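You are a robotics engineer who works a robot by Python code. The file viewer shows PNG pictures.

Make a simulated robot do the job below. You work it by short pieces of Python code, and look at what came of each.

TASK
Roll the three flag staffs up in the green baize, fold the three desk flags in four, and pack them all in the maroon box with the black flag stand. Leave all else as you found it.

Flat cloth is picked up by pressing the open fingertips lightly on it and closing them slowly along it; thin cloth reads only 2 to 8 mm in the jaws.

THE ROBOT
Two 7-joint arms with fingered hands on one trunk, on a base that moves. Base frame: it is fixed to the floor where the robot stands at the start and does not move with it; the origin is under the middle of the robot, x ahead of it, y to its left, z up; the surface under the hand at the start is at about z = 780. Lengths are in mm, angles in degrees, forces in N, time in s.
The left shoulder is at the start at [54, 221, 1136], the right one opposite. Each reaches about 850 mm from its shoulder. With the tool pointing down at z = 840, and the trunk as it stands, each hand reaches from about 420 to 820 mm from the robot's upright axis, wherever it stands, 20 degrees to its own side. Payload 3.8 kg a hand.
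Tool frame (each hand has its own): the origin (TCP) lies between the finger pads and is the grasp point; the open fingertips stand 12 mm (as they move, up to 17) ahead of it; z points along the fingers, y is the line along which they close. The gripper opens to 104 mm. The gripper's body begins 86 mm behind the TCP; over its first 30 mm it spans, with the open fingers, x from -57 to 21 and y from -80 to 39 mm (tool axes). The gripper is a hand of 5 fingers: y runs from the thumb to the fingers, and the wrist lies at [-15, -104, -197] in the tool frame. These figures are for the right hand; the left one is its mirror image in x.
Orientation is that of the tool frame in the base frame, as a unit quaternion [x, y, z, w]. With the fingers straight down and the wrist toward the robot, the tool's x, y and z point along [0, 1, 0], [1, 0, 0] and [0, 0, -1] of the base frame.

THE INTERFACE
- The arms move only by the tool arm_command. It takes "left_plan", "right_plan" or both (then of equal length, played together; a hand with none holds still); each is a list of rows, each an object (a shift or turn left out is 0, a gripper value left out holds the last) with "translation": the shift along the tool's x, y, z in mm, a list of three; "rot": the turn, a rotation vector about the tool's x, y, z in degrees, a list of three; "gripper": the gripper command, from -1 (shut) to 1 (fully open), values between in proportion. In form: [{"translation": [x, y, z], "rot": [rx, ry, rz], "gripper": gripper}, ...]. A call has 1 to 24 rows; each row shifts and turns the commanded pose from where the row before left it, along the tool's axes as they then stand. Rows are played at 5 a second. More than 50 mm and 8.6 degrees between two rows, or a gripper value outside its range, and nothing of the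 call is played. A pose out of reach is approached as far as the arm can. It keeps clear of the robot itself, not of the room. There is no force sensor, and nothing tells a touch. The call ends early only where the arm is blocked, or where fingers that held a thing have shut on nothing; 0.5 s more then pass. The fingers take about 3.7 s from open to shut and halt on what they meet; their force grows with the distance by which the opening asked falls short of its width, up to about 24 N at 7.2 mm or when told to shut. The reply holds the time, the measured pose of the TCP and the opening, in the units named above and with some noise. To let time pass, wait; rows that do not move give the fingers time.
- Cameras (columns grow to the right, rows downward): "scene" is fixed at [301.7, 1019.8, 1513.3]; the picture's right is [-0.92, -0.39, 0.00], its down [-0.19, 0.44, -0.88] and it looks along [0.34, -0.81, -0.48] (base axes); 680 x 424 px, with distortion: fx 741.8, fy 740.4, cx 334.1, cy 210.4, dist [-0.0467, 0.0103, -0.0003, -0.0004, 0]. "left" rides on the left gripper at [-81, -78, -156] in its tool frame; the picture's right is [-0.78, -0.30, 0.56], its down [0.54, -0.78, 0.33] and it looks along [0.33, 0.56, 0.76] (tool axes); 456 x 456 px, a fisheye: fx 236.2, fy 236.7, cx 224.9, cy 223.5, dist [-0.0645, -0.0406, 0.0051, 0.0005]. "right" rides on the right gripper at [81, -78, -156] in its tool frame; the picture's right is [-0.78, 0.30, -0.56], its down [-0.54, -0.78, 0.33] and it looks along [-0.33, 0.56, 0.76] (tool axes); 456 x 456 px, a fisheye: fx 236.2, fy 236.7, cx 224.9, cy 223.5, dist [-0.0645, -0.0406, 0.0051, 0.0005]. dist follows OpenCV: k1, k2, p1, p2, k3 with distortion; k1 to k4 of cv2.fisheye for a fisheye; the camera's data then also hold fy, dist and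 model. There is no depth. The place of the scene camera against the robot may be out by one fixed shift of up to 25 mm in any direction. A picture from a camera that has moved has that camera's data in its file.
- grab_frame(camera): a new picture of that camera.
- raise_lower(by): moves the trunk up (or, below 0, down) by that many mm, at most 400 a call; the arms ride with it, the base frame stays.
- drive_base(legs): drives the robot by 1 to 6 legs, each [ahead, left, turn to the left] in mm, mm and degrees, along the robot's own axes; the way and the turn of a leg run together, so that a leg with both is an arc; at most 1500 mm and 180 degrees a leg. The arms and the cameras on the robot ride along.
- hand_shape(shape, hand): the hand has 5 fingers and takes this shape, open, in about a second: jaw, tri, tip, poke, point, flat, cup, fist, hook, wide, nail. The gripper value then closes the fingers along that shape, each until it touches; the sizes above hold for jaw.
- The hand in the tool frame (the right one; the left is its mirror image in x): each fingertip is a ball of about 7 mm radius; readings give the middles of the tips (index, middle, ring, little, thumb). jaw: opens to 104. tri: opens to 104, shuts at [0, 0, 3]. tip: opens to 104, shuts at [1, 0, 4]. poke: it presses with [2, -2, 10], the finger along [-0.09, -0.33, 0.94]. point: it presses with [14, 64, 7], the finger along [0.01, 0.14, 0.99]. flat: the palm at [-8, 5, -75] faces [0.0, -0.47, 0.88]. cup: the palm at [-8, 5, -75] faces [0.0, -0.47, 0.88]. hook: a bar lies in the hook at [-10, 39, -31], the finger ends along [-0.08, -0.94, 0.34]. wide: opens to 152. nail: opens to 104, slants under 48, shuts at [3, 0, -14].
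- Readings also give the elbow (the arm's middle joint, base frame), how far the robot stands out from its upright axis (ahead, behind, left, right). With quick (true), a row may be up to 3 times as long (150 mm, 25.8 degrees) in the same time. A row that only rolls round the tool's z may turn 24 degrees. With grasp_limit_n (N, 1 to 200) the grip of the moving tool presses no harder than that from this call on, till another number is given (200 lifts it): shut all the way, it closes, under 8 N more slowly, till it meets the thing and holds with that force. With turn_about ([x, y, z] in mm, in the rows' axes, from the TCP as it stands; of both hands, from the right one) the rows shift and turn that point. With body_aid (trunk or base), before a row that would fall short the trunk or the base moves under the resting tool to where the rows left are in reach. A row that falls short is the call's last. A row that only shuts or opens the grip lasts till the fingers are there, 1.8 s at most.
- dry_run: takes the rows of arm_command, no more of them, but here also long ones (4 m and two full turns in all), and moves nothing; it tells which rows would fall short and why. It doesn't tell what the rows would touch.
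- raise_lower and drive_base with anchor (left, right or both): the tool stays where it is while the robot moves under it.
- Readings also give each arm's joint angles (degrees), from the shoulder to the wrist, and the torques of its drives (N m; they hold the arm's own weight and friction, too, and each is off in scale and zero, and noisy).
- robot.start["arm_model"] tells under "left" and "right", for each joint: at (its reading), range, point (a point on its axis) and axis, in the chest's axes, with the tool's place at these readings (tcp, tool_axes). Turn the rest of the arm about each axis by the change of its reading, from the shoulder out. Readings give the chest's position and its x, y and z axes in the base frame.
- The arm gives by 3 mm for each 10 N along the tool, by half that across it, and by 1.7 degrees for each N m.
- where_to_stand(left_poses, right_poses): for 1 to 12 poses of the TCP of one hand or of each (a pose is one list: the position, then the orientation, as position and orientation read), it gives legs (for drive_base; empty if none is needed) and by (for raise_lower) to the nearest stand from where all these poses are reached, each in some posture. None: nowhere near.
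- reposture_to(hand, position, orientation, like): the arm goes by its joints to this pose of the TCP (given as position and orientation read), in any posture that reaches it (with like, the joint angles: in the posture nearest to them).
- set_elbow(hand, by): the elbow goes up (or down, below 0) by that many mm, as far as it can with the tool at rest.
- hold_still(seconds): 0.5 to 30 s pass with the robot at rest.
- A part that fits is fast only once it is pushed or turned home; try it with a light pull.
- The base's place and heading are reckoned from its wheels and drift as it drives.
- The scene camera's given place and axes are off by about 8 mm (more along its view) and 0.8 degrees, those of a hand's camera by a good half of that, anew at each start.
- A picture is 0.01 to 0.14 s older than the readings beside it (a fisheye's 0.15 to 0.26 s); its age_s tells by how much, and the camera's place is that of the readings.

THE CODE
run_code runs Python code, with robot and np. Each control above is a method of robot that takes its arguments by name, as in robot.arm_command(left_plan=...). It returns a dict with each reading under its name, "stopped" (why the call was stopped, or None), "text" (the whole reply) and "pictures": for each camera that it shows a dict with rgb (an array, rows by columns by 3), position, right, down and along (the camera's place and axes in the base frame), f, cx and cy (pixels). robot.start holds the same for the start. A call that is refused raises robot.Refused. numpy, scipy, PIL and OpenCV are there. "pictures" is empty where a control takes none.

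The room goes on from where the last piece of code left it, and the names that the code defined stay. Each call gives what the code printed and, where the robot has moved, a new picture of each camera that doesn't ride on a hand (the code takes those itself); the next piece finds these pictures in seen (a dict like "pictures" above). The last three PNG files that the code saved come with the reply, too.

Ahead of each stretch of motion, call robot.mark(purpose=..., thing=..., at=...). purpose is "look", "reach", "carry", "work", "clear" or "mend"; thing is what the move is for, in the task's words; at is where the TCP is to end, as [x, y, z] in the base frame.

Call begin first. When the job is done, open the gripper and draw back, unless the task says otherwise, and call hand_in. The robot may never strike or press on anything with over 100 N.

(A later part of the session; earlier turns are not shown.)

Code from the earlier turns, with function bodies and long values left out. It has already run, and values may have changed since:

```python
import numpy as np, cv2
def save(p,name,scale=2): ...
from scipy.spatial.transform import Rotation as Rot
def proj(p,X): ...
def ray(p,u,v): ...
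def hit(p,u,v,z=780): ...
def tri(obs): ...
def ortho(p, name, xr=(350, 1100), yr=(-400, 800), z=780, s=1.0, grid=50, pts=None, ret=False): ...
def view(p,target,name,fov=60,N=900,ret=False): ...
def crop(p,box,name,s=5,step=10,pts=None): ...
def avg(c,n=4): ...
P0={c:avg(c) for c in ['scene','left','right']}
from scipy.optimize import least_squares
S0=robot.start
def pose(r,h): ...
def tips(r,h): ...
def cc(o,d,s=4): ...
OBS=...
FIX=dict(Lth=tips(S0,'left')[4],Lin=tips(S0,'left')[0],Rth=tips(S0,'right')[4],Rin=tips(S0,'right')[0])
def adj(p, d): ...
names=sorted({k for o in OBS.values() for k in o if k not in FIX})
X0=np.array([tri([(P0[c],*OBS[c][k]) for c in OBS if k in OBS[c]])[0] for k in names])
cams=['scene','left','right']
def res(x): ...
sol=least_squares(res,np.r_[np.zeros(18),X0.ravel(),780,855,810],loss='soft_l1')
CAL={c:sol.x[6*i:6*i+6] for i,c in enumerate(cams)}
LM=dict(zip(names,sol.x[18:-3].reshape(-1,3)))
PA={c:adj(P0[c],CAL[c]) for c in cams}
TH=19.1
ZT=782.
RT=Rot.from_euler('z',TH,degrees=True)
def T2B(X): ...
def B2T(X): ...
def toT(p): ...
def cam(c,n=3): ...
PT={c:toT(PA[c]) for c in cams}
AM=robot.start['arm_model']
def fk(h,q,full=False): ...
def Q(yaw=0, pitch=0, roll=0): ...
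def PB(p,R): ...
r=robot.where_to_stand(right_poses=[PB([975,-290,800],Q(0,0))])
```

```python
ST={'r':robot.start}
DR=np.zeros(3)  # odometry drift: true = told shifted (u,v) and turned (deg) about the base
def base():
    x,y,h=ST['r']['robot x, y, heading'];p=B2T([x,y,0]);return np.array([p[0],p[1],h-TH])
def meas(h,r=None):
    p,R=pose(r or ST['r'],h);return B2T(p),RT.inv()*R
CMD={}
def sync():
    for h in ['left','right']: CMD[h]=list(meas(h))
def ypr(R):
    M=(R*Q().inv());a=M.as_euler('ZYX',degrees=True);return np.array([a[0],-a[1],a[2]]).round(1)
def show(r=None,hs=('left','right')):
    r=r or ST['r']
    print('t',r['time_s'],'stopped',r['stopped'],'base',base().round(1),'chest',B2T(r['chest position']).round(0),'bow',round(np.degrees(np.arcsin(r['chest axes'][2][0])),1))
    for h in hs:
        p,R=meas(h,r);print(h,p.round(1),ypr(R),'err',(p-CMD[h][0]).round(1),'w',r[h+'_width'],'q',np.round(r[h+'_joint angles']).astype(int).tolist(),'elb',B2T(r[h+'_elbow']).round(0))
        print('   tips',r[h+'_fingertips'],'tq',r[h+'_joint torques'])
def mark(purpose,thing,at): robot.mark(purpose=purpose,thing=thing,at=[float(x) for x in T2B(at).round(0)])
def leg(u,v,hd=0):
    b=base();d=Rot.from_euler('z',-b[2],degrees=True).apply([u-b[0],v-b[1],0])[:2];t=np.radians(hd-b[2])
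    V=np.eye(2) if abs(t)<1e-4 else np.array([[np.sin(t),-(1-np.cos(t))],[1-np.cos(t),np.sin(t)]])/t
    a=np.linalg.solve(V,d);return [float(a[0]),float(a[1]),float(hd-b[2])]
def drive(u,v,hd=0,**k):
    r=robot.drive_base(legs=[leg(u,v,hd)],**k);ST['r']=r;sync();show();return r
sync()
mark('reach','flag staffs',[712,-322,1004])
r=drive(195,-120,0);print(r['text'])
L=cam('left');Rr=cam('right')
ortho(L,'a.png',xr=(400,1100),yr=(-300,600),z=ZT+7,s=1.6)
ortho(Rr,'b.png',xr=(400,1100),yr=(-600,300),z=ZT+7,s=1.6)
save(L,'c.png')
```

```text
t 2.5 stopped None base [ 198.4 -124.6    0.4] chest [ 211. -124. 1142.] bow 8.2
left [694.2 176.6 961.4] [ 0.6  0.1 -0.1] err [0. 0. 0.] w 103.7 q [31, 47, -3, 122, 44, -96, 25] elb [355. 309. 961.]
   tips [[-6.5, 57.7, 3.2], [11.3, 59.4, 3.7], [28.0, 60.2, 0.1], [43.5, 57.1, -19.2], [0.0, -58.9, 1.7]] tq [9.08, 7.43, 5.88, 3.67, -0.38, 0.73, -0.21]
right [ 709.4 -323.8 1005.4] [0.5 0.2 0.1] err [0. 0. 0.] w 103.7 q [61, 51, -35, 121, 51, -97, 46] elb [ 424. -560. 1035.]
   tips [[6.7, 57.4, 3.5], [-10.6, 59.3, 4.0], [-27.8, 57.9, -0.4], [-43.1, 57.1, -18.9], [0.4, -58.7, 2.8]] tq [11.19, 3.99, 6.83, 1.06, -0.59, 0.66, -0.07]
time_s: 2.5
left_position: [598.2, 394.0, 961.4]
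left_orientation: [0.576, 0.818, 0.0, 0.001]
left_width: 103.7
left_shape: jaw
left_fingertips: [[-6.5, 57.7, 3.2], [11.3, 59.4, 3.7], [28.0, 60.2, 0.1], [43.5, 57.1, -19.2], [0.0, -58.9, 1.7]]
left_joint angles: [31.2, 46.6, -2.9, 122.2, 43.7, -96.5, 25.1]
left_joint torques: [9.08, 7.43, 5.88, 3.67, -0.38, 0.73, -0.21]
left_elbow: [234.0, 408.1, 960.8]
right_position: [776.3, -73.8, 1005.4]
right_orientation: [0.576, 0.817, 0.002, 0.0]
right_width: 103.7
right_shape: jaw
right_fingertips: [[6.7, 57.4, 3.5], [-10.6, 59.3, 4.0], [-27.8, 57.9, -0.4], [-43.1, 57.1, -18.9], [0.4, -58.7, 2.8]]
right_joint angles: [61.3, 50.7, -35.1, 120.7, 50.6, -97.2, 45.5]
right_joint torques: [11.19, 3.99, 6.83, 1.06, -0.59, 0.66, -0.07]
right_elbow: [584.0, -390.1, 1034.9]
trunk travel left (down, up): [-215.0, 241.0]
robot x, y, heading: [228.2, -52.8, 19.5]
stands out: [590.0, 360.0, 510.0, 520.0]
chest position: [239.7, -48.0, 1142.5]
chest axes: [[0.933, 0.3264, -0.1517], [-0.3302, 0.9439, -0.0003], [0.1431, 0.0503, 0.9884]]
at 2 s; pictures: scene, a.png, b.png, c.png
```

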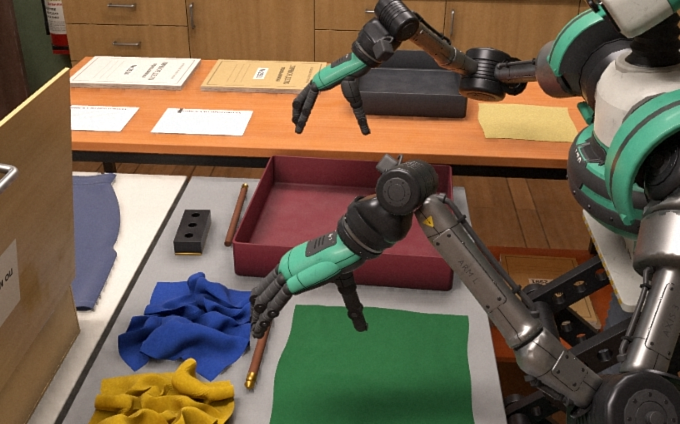

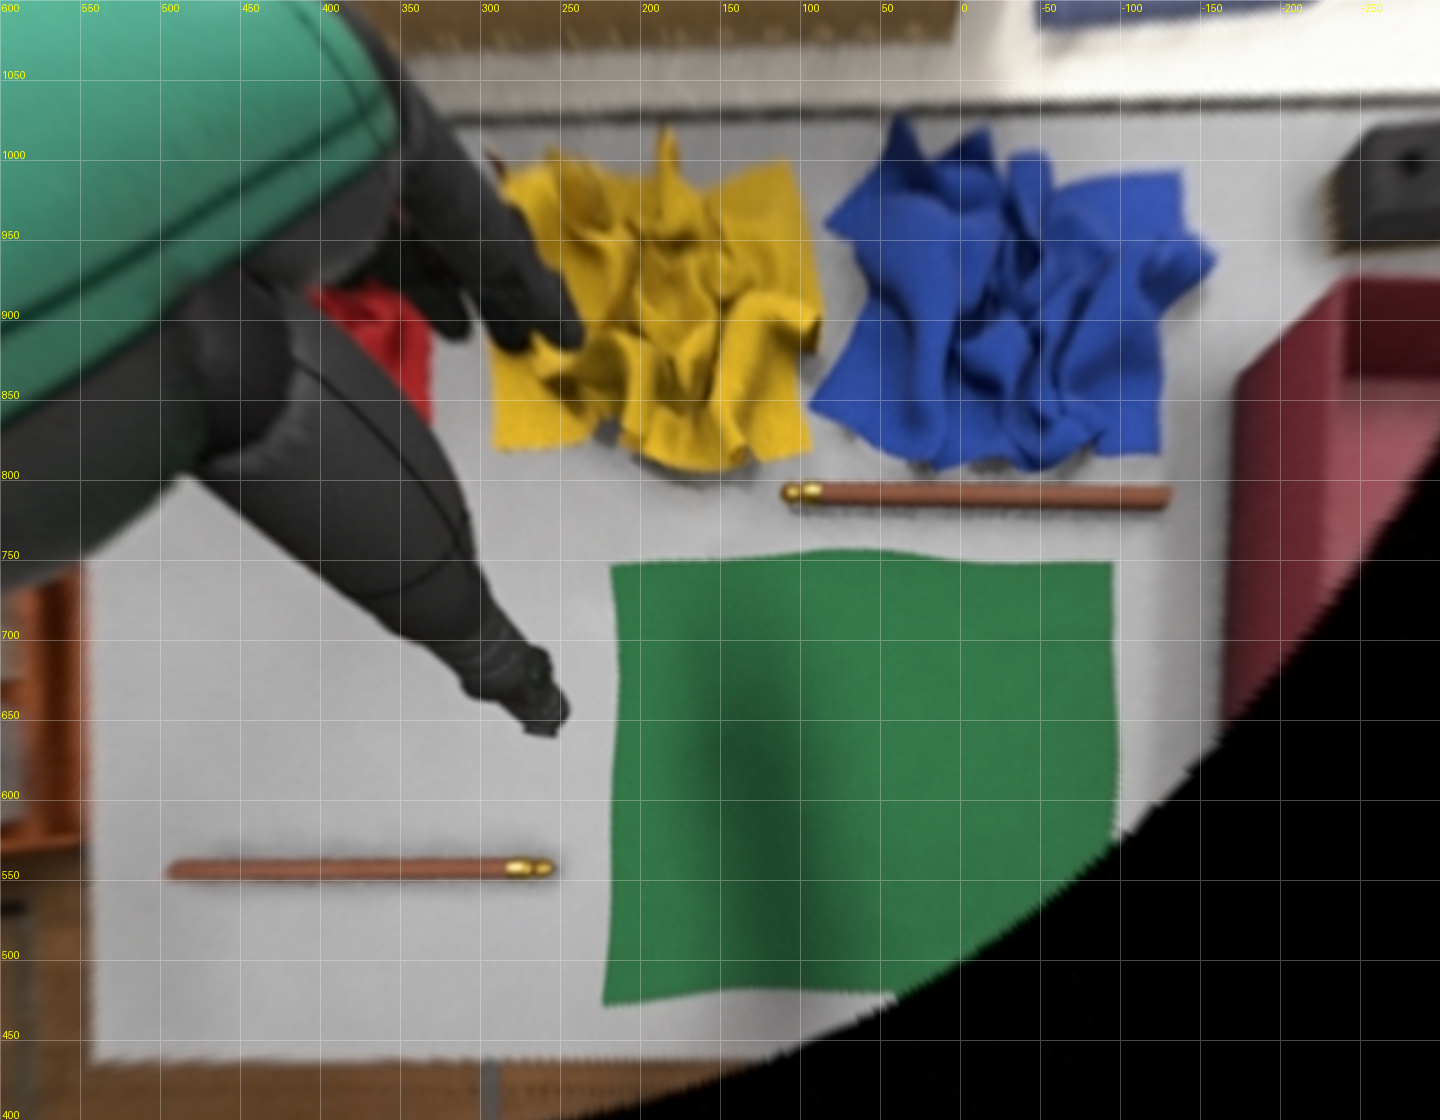

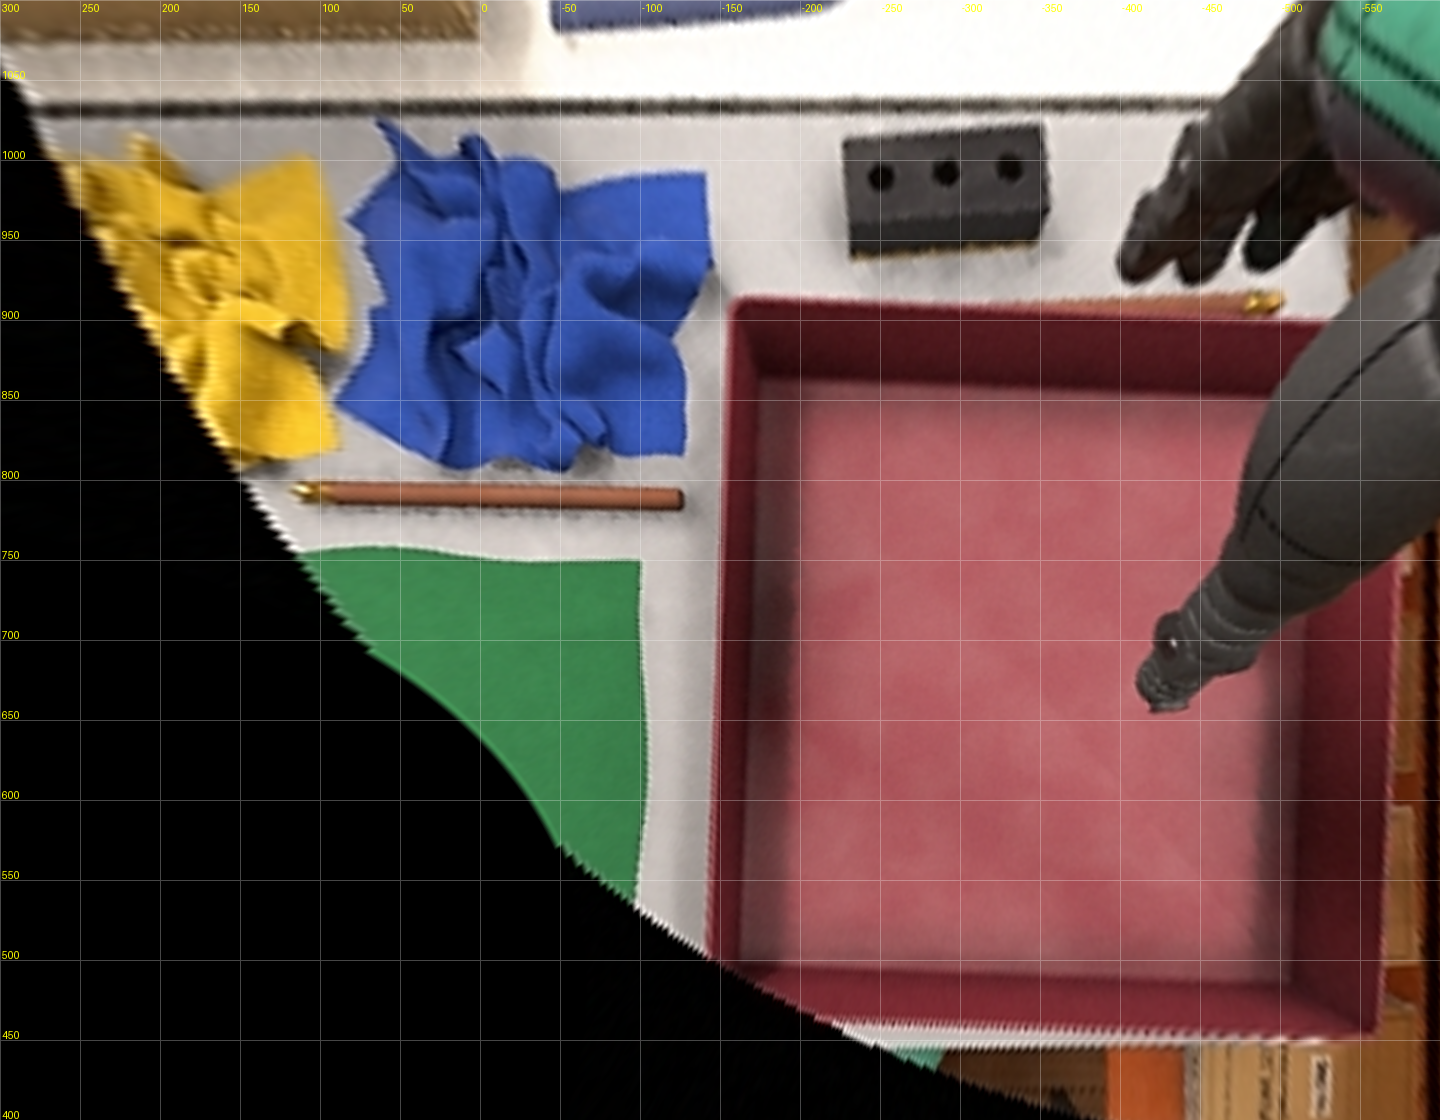

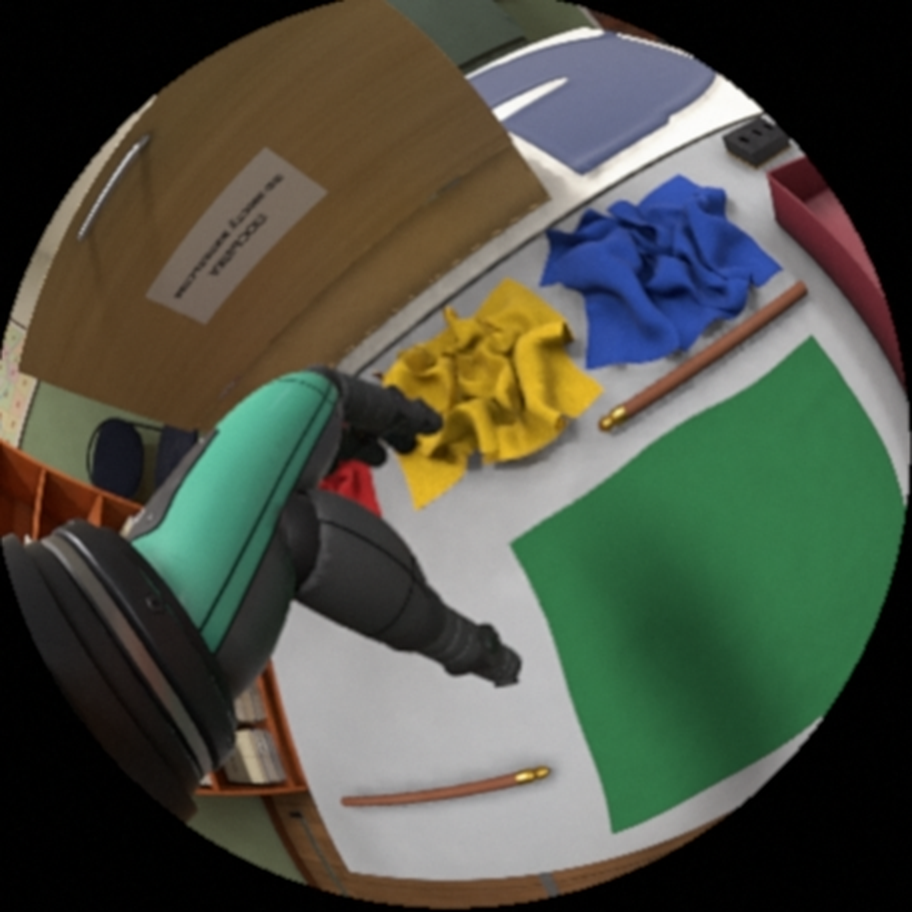

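```python
from scipy.interpolate import PchipInterpolator, CubicSpline
from scipy.spatial.transform import Slerp
WID={'left':104.,'right':104.}
def G(w): return float(np.clip(2*w/104-1,-1,1))
def rows_from(h,ps,Rs,ws):
    p,R=CMD[h];out=[]
    for q,S,w in zip(ps,Rs,ws):
        row={'translation':[float(x) for x in R.inv().apply(q-p)],'rot':[float(x) for x in np.degrees((R.inv()*S).as_rotvec())]}
        if w is not None: row['gripper']=G(w)
        out.append(row);p,R=q,S
    return out
def path(h,wps,ease=True):
    # wps: list of (row number, position or None, rotation or None, width or None)
    T=[0];Ps=[CMD[h][0]];Rs=[CMD[h][1]];Ws=[WID[h]]
    for k,p,R,w in wps:
        T.append(k);Ps.append(Ps[-1] if p is None else np.array(p,float));Rs.append(Rs[-1] if R is None else R);Ws.append(Ws[-1] if w is None else w)
    T=np.array(T,float);Ps=np.array(Ps);t=np.arange(1,int(T[-1])+1)
    rv=np.array([(R*Rs[0].inv()).as_rotvec() for R in Rs])
    if ease:
        Te=np.r_[-1,T,T[-1]+1];f=lambda A:PchipInterpolator(Te,np.vstack([A[:1],A,A[-1:]]))
        g=lambda A:.6*f(A)(t)+.4*np.array([np.interp(t,T,a) for a in A.T]).T
    else: g=lambda A:np.array([np.interp(t,T,a) for a in A.T]).T
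    return g(Ps),[Rot.from_rotvec(v)*Rs[0] for v in g(rv)],np.interp(t,T,Ws)
def play(tr,dry=False,quiet=False,**kw):
    n=max(len(v[0]) for v in tr.values());r=None
    for h in tr:
        a,b,c=tr[h];m=n-len(a);tr[h]=(list(a)+[a[-1]]*m,list(b)+[b[-1]]*m,list(c)+[c[-1]]*m)
    if dry:
        idx=np.unique(np.linspace(0,n-1,min(n,24)).round().astype(int))
        r=robot.dry_run(**{h+'_plan':rows_from(h,*[[x[i] for i in idx] for x in tr[h]]) for h in tr});print(r['text']);return r
    for i in range(0,n,24):
        pl={h+'_plan':rows_from(h,*[x[i:i+24] for x in tr[h]]) for h in tr}
        r=robot.arm_command(**pl,**kw);ST['r']=r
        for h in tr:
            j=min(i+24,n)-1;CMD[h]=[np.array(tr[h][0][j]),tr[h][1][j]]
            if tr[h][2][j] is not None: WID[h]=float(tr[h][2][j])
        if r['stopped']:
            print('STOPPED',r['text'][:600]);show(r,tuple(tr));sync();return r
    if not quiet: show(r,tuple(tr))
    return r
def go(left=None,right=None,ease=True,**kw):
    return play({h:path(h,w,ease) for h,w in (('left',left),('right',right)) if w},**kw)
lw=[(11,[785,15,870],Q(-1.2),34),(15,[789,5,835],Q(-1.2),24)]
rw=[(10,[900,-385,940],Q(2.3,-5),40),(15,[903,-388,880],Q(2.3,-6),26)]
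go(lw,rw,dry=True)
go(None,rw+[(18,[903,-388,792],Q(2.3,-10),26)],dry=True)
```

```text
every row is in reach
left fingertips at the last pose, as now bent (base frame): [[802.0, 275.0, 832.0], [797.0, 291.0, 831.0], [793.0, 308.0, 835.0], [786.0, 321.0, 854.0], [688.0, 245.0, 833.0]]
right fingertips at the last pose, as now bent (base frame): [[1032.0, -44.0, 870.0], [1039.0, -60.0, 869.0], [1046.0, -76.0, 873.0], [1051.0, -90.0, 892.0], [926.0, -92.0, 884.0]]
every row is in reach
right fingertips at the last pose, as now bent (base frame): [[1031.0, -45.0, 778.0], [1038.0, -60.0, 777.0], [1045.0, -76.0, 781.0], [1052.0, -89.0, 800.0], [926.0, -92.0, 800.0]]
at 2 s; pictures: scene
```

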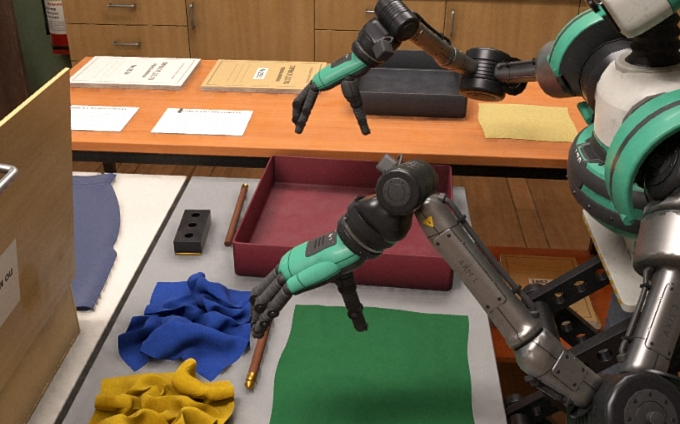

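```python
mark('reach','flag staffs',[903,-388,792])
go(lw,rw)
L=cam('left');Rr=cam('right');Sc=cam('scene')
def tipsT(h,r=None): return B2T(tips(r or ST['r'],h))
ortho(L,'a.png',xr=(680,900),yr=(-160,160),z=ZT+7,s=4,grid=20)
ortho(Rr,'b.png',xr=(800,1020),yr=(-560,-220),z=ZT+7,s=4,grid=20)
crop(Sc,(150,60,450,400),'c.png',s=4,step=0,pts=proj(Sc,np.r_[tipsT('left'),tipsT('right')]))
```

```text
t 5.9 stopped None base [ 198.3 -124.5    0.4] chest [ 212. -124. 1142.] bow 8.3
left [789.7   4.3 834.6] [-1.1 -0.1  0.1] err [ 0.7 -0.7 -0.4] w 21.3 q [44, 23, -34, 98, 18, -82, 34] elb [428. 197. 925.]
   tips [[-6.9, 14.8, 2.9], [12.0, 17.3, 3.4], [27.3, 19.0, -0.3], [43.4, 21.7, -12.1], [-1.1, -10.4, 0.2]] tq [12.9, 1.52, 5.21, 6.01, -0.46, 0.62, -0.16]
right [ 903.4 -388.1  878.2] [ 2.1 -6.3  0.3] err [ 0.4 -0.1 -1.8] w 23.4 q [72, 28, -43, 56, 45, -72, 12] elb [ 501. -463. 1037.]
   tips [[5.8, 19.0, 4.0], [-10.2, 19.3, 4.6], [-27.1, 21.3, 0.2], [-43.1, 23.2, -11.8], [0.1, -20.8, 2.5]] tq [18.13, 2.05, 5.0, 3.89, 0.01, 0.56, -0.13]
at 6 s; pictures: scene, a.png, b.png, c.png
```

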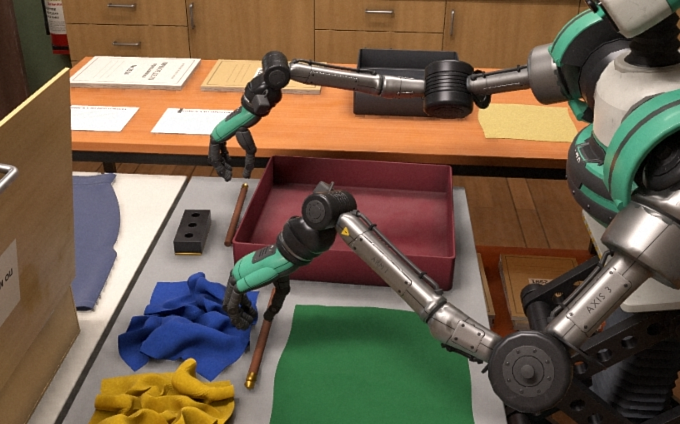

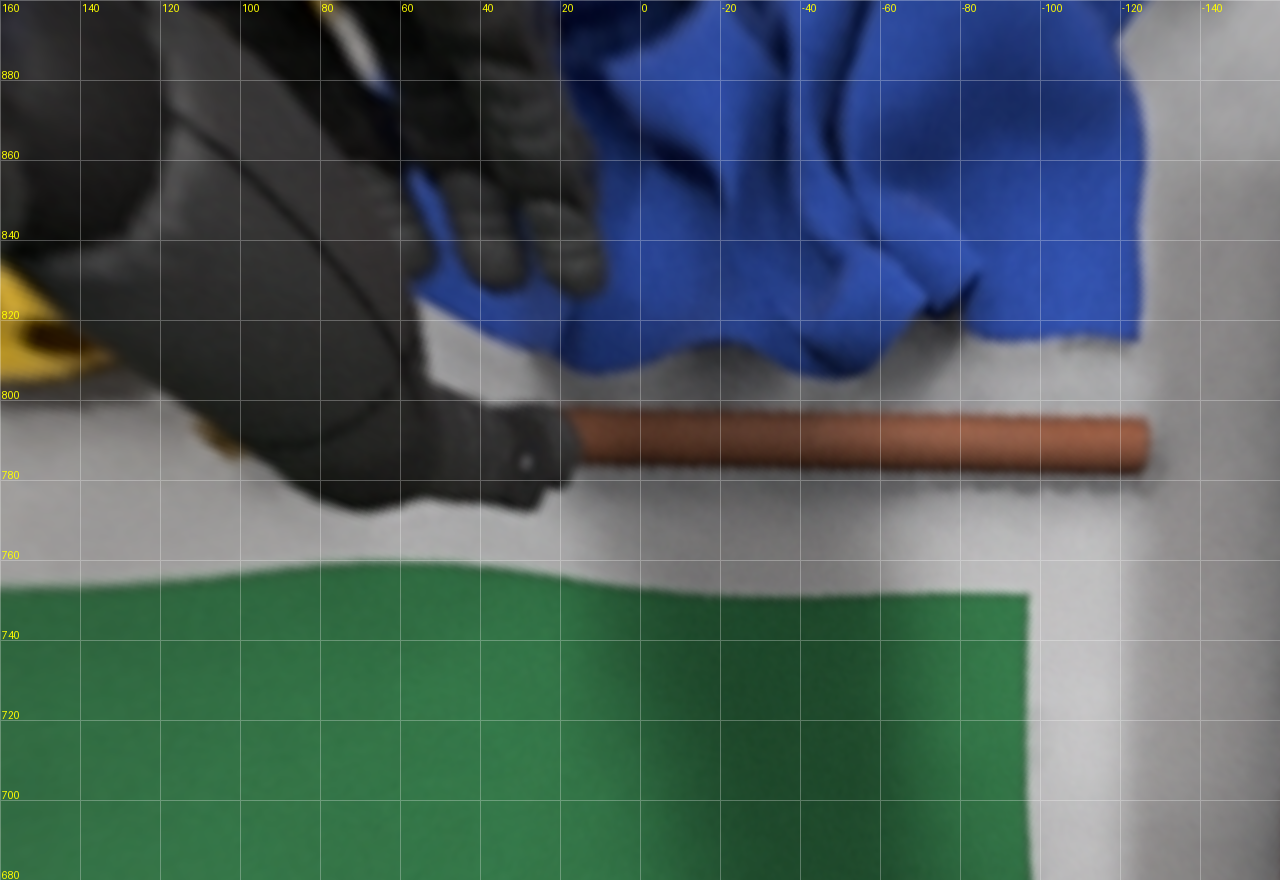

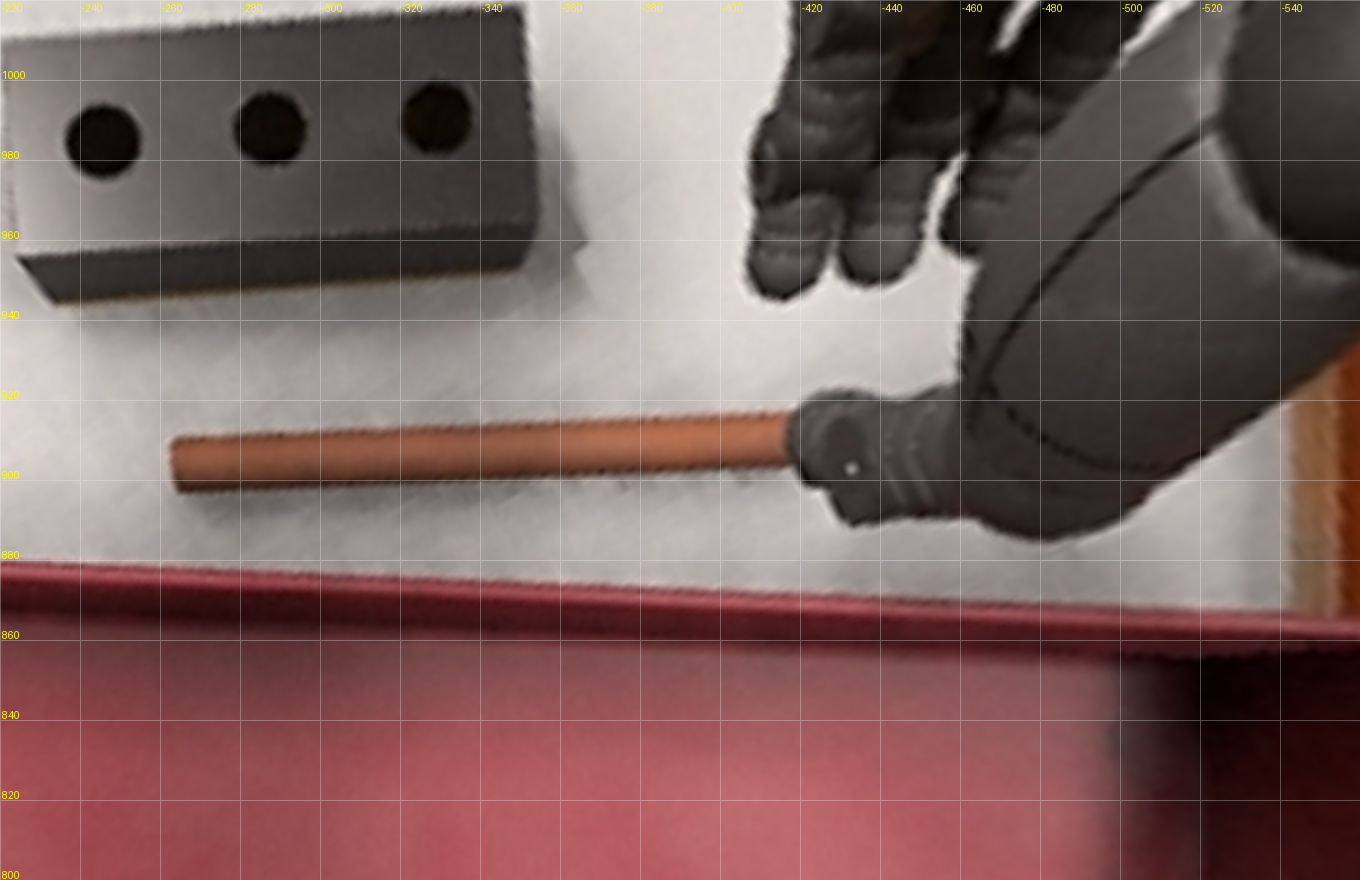

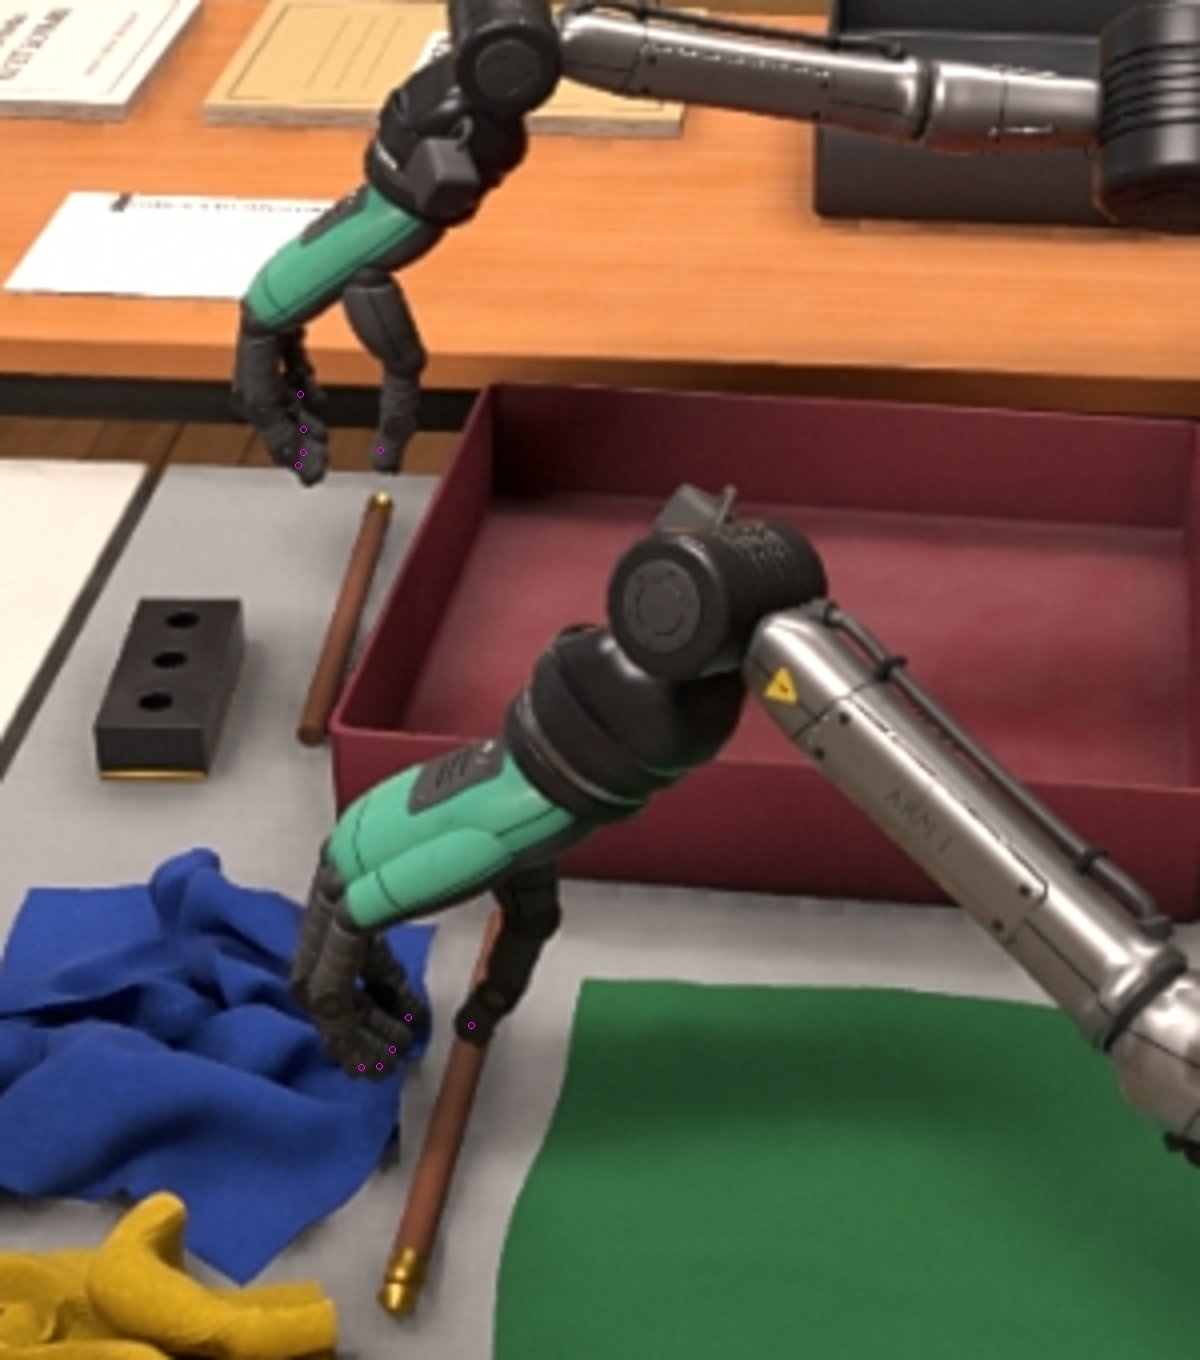

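```python
go([(4,[787.5,40,818],Q(-1,3),33),(8,[787.5,42,801],None,33)],[(4,[909.5,-388,830],Q(2.3,-4),26),(8,[909.5,-388,799],Q(2.3,-3),26)])
L=cam('left');Rr=cam('right');Sc=cam('scene')
crop(L,(150,170,330,350),'a.png',s=5,step=0,pts=proj(L,tipsT('left')))
crop(Rr,(130,170,310,350),'b.png',s=5,step=0,pts=proj(Rr,tipsT('right')))
crop(Sc,(190,130,340,400),'c.png',s=5,step=0,pts=proj(Sc,np.r_[tipsT('left'),tipsT('right')]))
print(tipsT('left').round(1),tipsT('right').round(1))
```

```text
t 8.1 stopped None base [ 198.3 -124.5    0.4] chest [ 211. -124. 1142.] bow 8.2
left [788.   41.9 800.9] [-1.2  2.8 -0.1] err [ 0.5 -0.1 -0.1] w 32.4 q [37, 28, -32, 99, 18, -74, 32] elb [398. 222. 916.]
   tips [[-6.3, 23.3, 4.3], [10.9, 24.0, 3.6], [26.6, 24.1, -0.5], [41.8, 26.1, -12.4], [-0.9, -24.2, 2.4]] tq [12.57, 2.84, 5.37, 5.97, -0.43, 0.57, -0.21]
right [ 910.9 -387.8  801.3] [ 2.2 -2.8  0.3] err [1.4 0.2 2.3] w 26.4 q [67, 27, -45, 51, 44, -59, 12] elb [ 492. -456. 1010.]
   tips [[5.8, 20.5, 3.2], [-10.9, 19.9, 4.8], [-27.1, 21.3, 0.2], [-42.7, 22.1, -11.7], [0.1, -20.8, 3.0]] tq [13.26, 2.45, 3.23, 2.98, 0.04, 0.15, -0.1]
[[811.3  35.1 797.7]
 [812.3  52.3 798.4]
 [812.6  68.  802.5]
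 [814.3  83.2 814.5]
 [763.9  41.5 797.3]] [[ 931.  -381.2  797.1]
 [ 931.  -397.9  795.5]
 [ 933.2 -414.1  799.9]
 [ 935.2 -429.7  811.7]
 [ 890.  -388.5  799.3]]
at 8 s; pictures: scene, a.png, b.png, c.png
```

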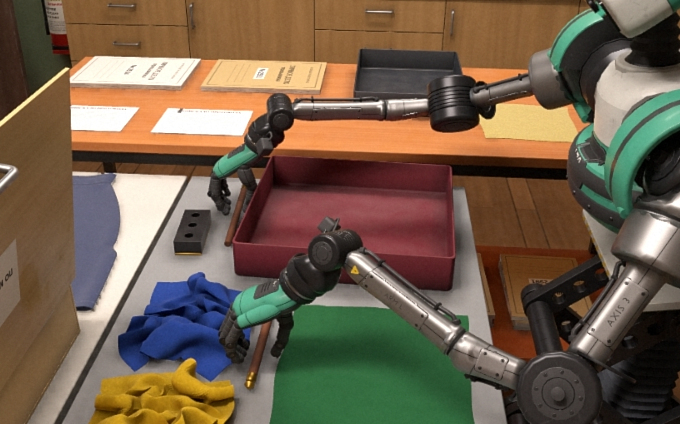

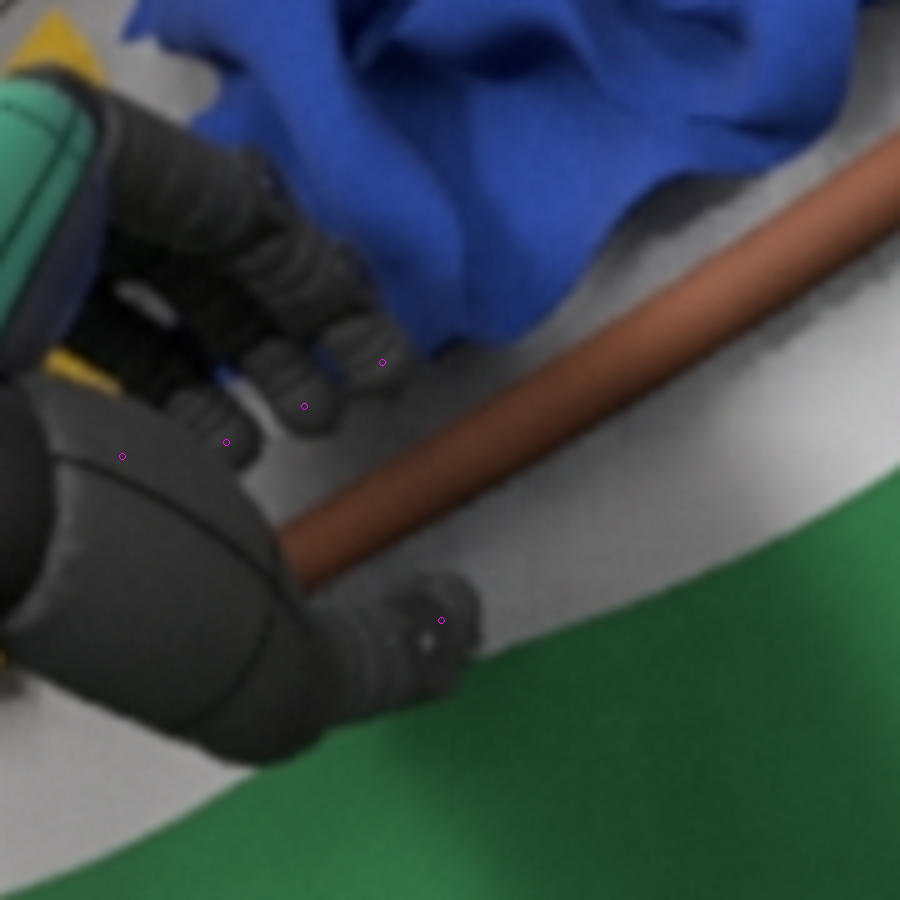

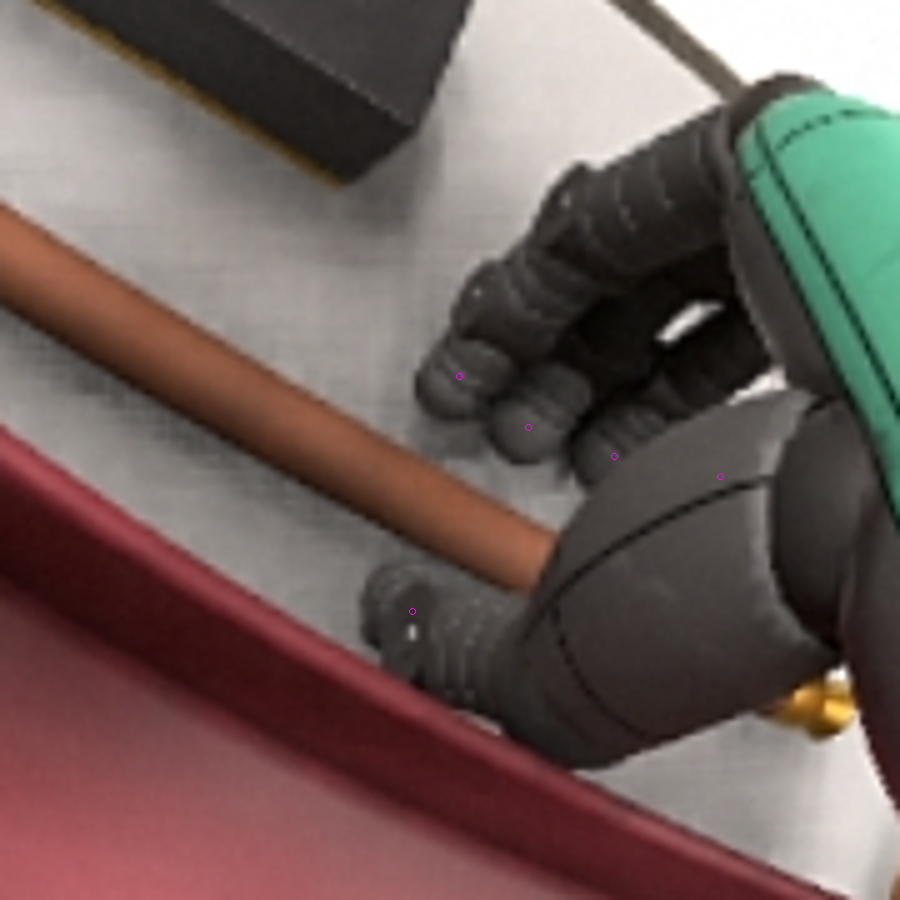

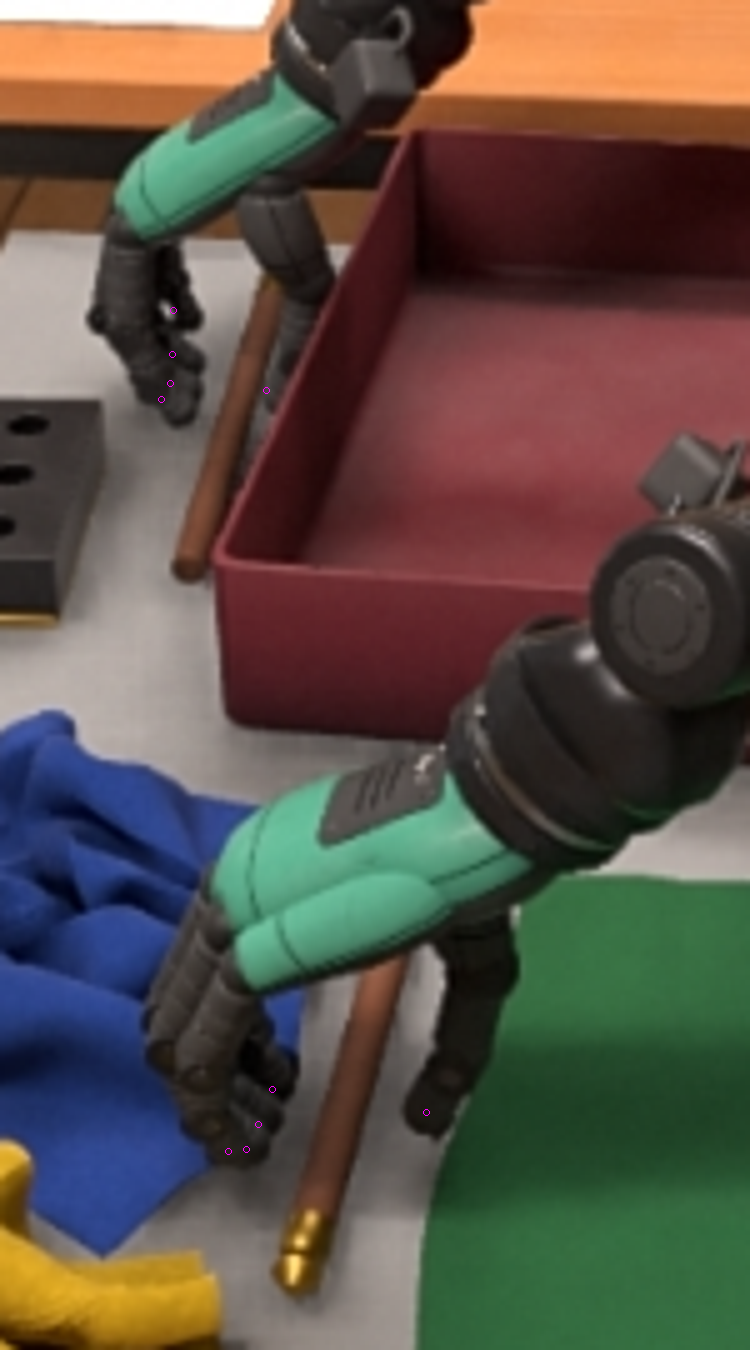

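```python
go([(2,[789.5,42,793.5],None,28),(3,None,None,0),(7,None,None,0)],[(2,[909.5,-388,800],None,24),(3,None,None,0),(7,None,None,0)],grasp_limit_n=7)
mark('carry','flag staffs',[530,60,800])
go([(4,[789,42,822],None,0)],[(4,[910,-388,828],None,0)])
L=cam('left');Rr=cam('right');Sc=cam('scene')
crop(L,(130,130,400,350),'a.png',s=4,step=0,pts=proj(L,tipsT('left')))
crop(Rr,(60,130,330,350),'b.png',s=4,step=0,pts=proj(Rr,tipsT('right')))
crop(Sc,(190,130,340,400),'c.png',s=4,step=0,pts=proj(Sc,np.r_[tipsT('left'),tipsT('right')]))
```

```text
t 11.0 stopped None base [ 198.3 -124.5    0.4] chest [ 211. -124. 1142.] bow 8.3
left [789.8  42.  793.9] [-1.3  2.8 -0.1] err [ 0.3 -0.   0.4] w 9.1 q [37, 28, -32, 98, 18, -72, 32] elb [398. 220. 914.]
   tips [[-6.7, 10.1, 4.1], [10.9, 10.1, 2.9], [27.9, 8.5, 0.2], [43.4, 6.5, -11.4], [-0.4, -16.1, 2.9]] tq [11.71, 2.32, 4.96, 5.3, -0.36, 0.47, -0.18]
right [ 910.5 -387.7  800.5] [ 2.2 -3.1  0.3] err [1.  0.3 0.5] w 10.1 q [67, 27, -45, 51, 44, -59, 12] elb [ 492. -456. 1010.]
   tips [[6.5, 11.8, 4.7], [-10.8, 11.0, 3.8], [-28.5, 9.1, 0.3], [-42.5, 8.3, -12.2], [-0.2, -13.8, 2.2]] tq [15.44, 2.7, 3.96, 2.87, -0.16, 0.35, -0.13]
t 12.3 stopped None base [ 198.3 -124.5    0.4] chest [ 212. -124. 1142.] bow 8.3
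left [790.1  41.2 821.3] [-1.2  2.8 -0.1] err [ 1.1 -0.8 -0.7] w 9.1 q [39, 28, -31, 100, 19, -76, 32] elb [405. 220. 920.]
   tips [[-6.7, 10.1, 4.1], [10.9, 10.1, 2.9], [27.9, 8.5, 0.2], [43.4, 6.5, -11.4], [-1.0, -15.9, 3.2]] tq [13.07, 1.84, 5.4, 5.42, -0.44, 0.62, -0.21]
right [ 910.7 -387.7  827.2] [ 2.2 -3.3  0.2] err [ 0.7  0.3 -0.8] w 9.8 q [68, 28, -44, 54, 44, -62, 13] elb [ 493. -462. 1017.]
   tips [[5.0, 13.2, 4.0], [-10.8, 11.0, 3.8], [-28.5, 9.1, 0.3], [-42.5, 8.3, -12.2], [-0.4, -13.5, 2.5]] tq [18.08, 2.24, 4.94, 3.83, -0.15, 0.65, -0.05]
at 12 s; pictures: scene, a.png, b.png, c.png
```

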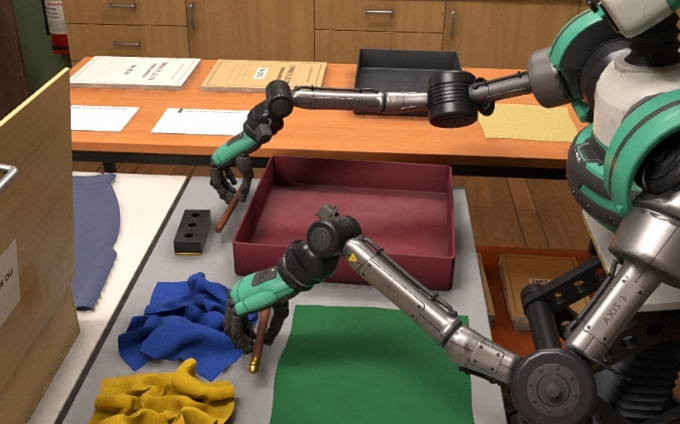

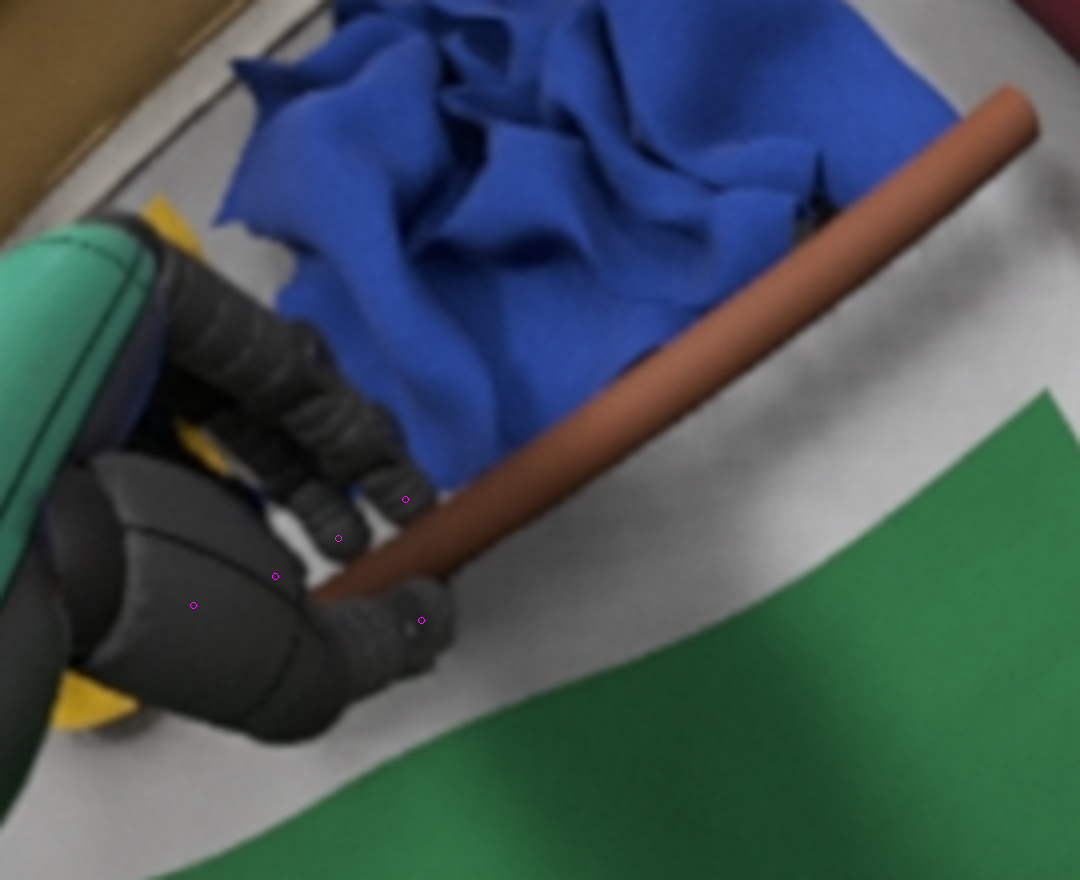

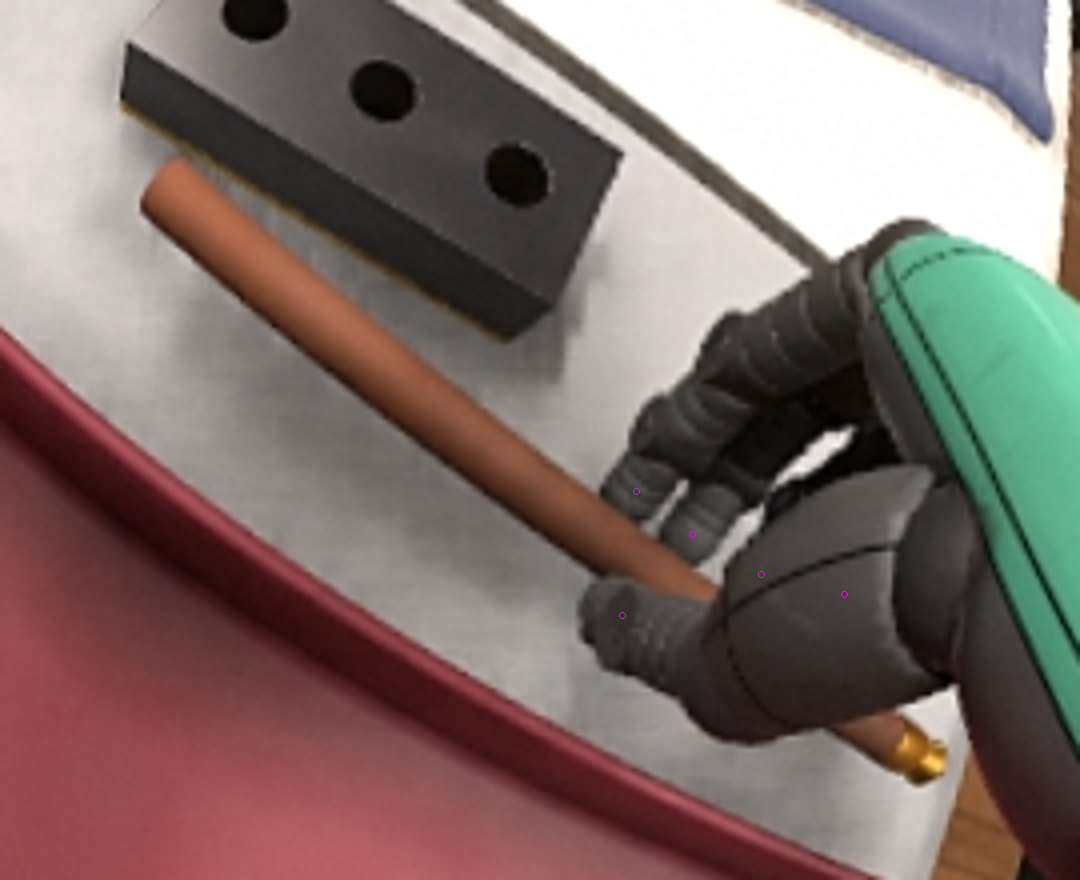

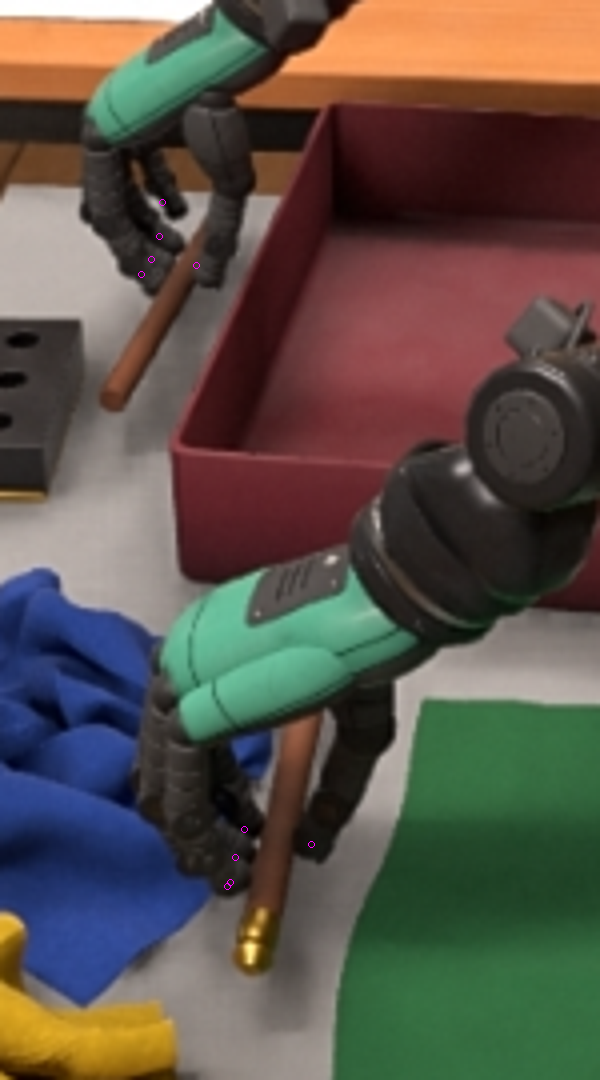

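```python
def inTool(h,X): p,R=meas(h);return R.inv().apply(np.asarray(X)-p)
eL=tri([(L,130+1022/4-.5,130+108/4-.5),(Sc,190+303/4-.5,130+690/4-.5)])
print('left plain end on plane',inTool('left',hit(L,130+1022/4-.5,130+108/4-.5,817)),'mid',inTool('left',hit(L,130+440/4-.5,130+545/4-.5,817)))
print('right plain end',tri([(Rr,60+160/4-.5,130+182/4-.5),(Sc,190+112/4-.5,130+400/4-.5)]))
print('right ends on plane',inTool('right',hit(Rr,60+160/4-.5,130+182/4-.5,823)),inTool('right',hit(Rr,60+940/4-.5,130+765/4-.5,823)))
print('scene brass end of left',hit(Sc,190+252/4-.5,130+960/4-.5,817))
def dry(left=None,right=None,at=None):
    # poses in the table frame as if the base stood at 'at'
    b=base();pl={}
    for h,w in (('left',left),('right',right)):
        if not w: continue
        if at is None: ps=[np.array(p,float) for p,R in w];Rs=[R for p,R in w]
        else:
            D=Rot.from_euler('z',b[2]-(at[2] if len(at)>2 else 0),degrees=True)
            ps=[D.apply(np.array(p,float)-[at[0],at[1],0])+[b[0],b[1],0] for p,R in w];Rs=[D*R for p,R in w]
        pl[h+'_plan']=rows_from(h,ps,Rs,[None]*len(ps))
    t=robot.dry_run(**pl)['text'];print('\n'.join(l for l in t.split('\n') if 'fingertips at' not in l));print('--')
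for bu in (40,70,100):
  print(bu)
  dry([([600,173,900],Q()),([482,173,795],Q()),([540,173,860],Q(0,-20)),([610,173,800],Q(0,-45))],[([600,-47,900],Q()),([482,-47,795],Q()),([540,-47,860],Q(0,-20)),([610,-47,800],Q(0,-45))],at=(bu,63))
for d in (100,90,80,70):
  print('half gap',d)
  dry([([600,173,900],Q()),([560,63+d,800],Q())],[([600,-47,900],Q()),([560,63-d,800],Q())],at=(60,63))
```

```text
left plain end on plane [-165.04729543    5.1322665     4.8672055 ] mid [-10.29808643  -2.95475418   4.18148571]
right plain end (array([ 916.50836661, -264.94198967,  821.75958357]), [np.float64(3.5), np.float64(3.5)])
right ends on plane [122.33452567  14.07046529   3.84623857] [-103.71092491  -12.68627063    4.55741498]
scene brass end of left [785.67966857 104.29184641 817.        ]
40
every row is in reach
--
70
every row is in reach
--
100
every row is in reach
--
half gap 100
every row is in reach
--
half gap 90
every row is in reach
--
half gap 80
every row is in reach
--
half gap 70
every row is in reach
--
at 12 s; pictures: scene
```

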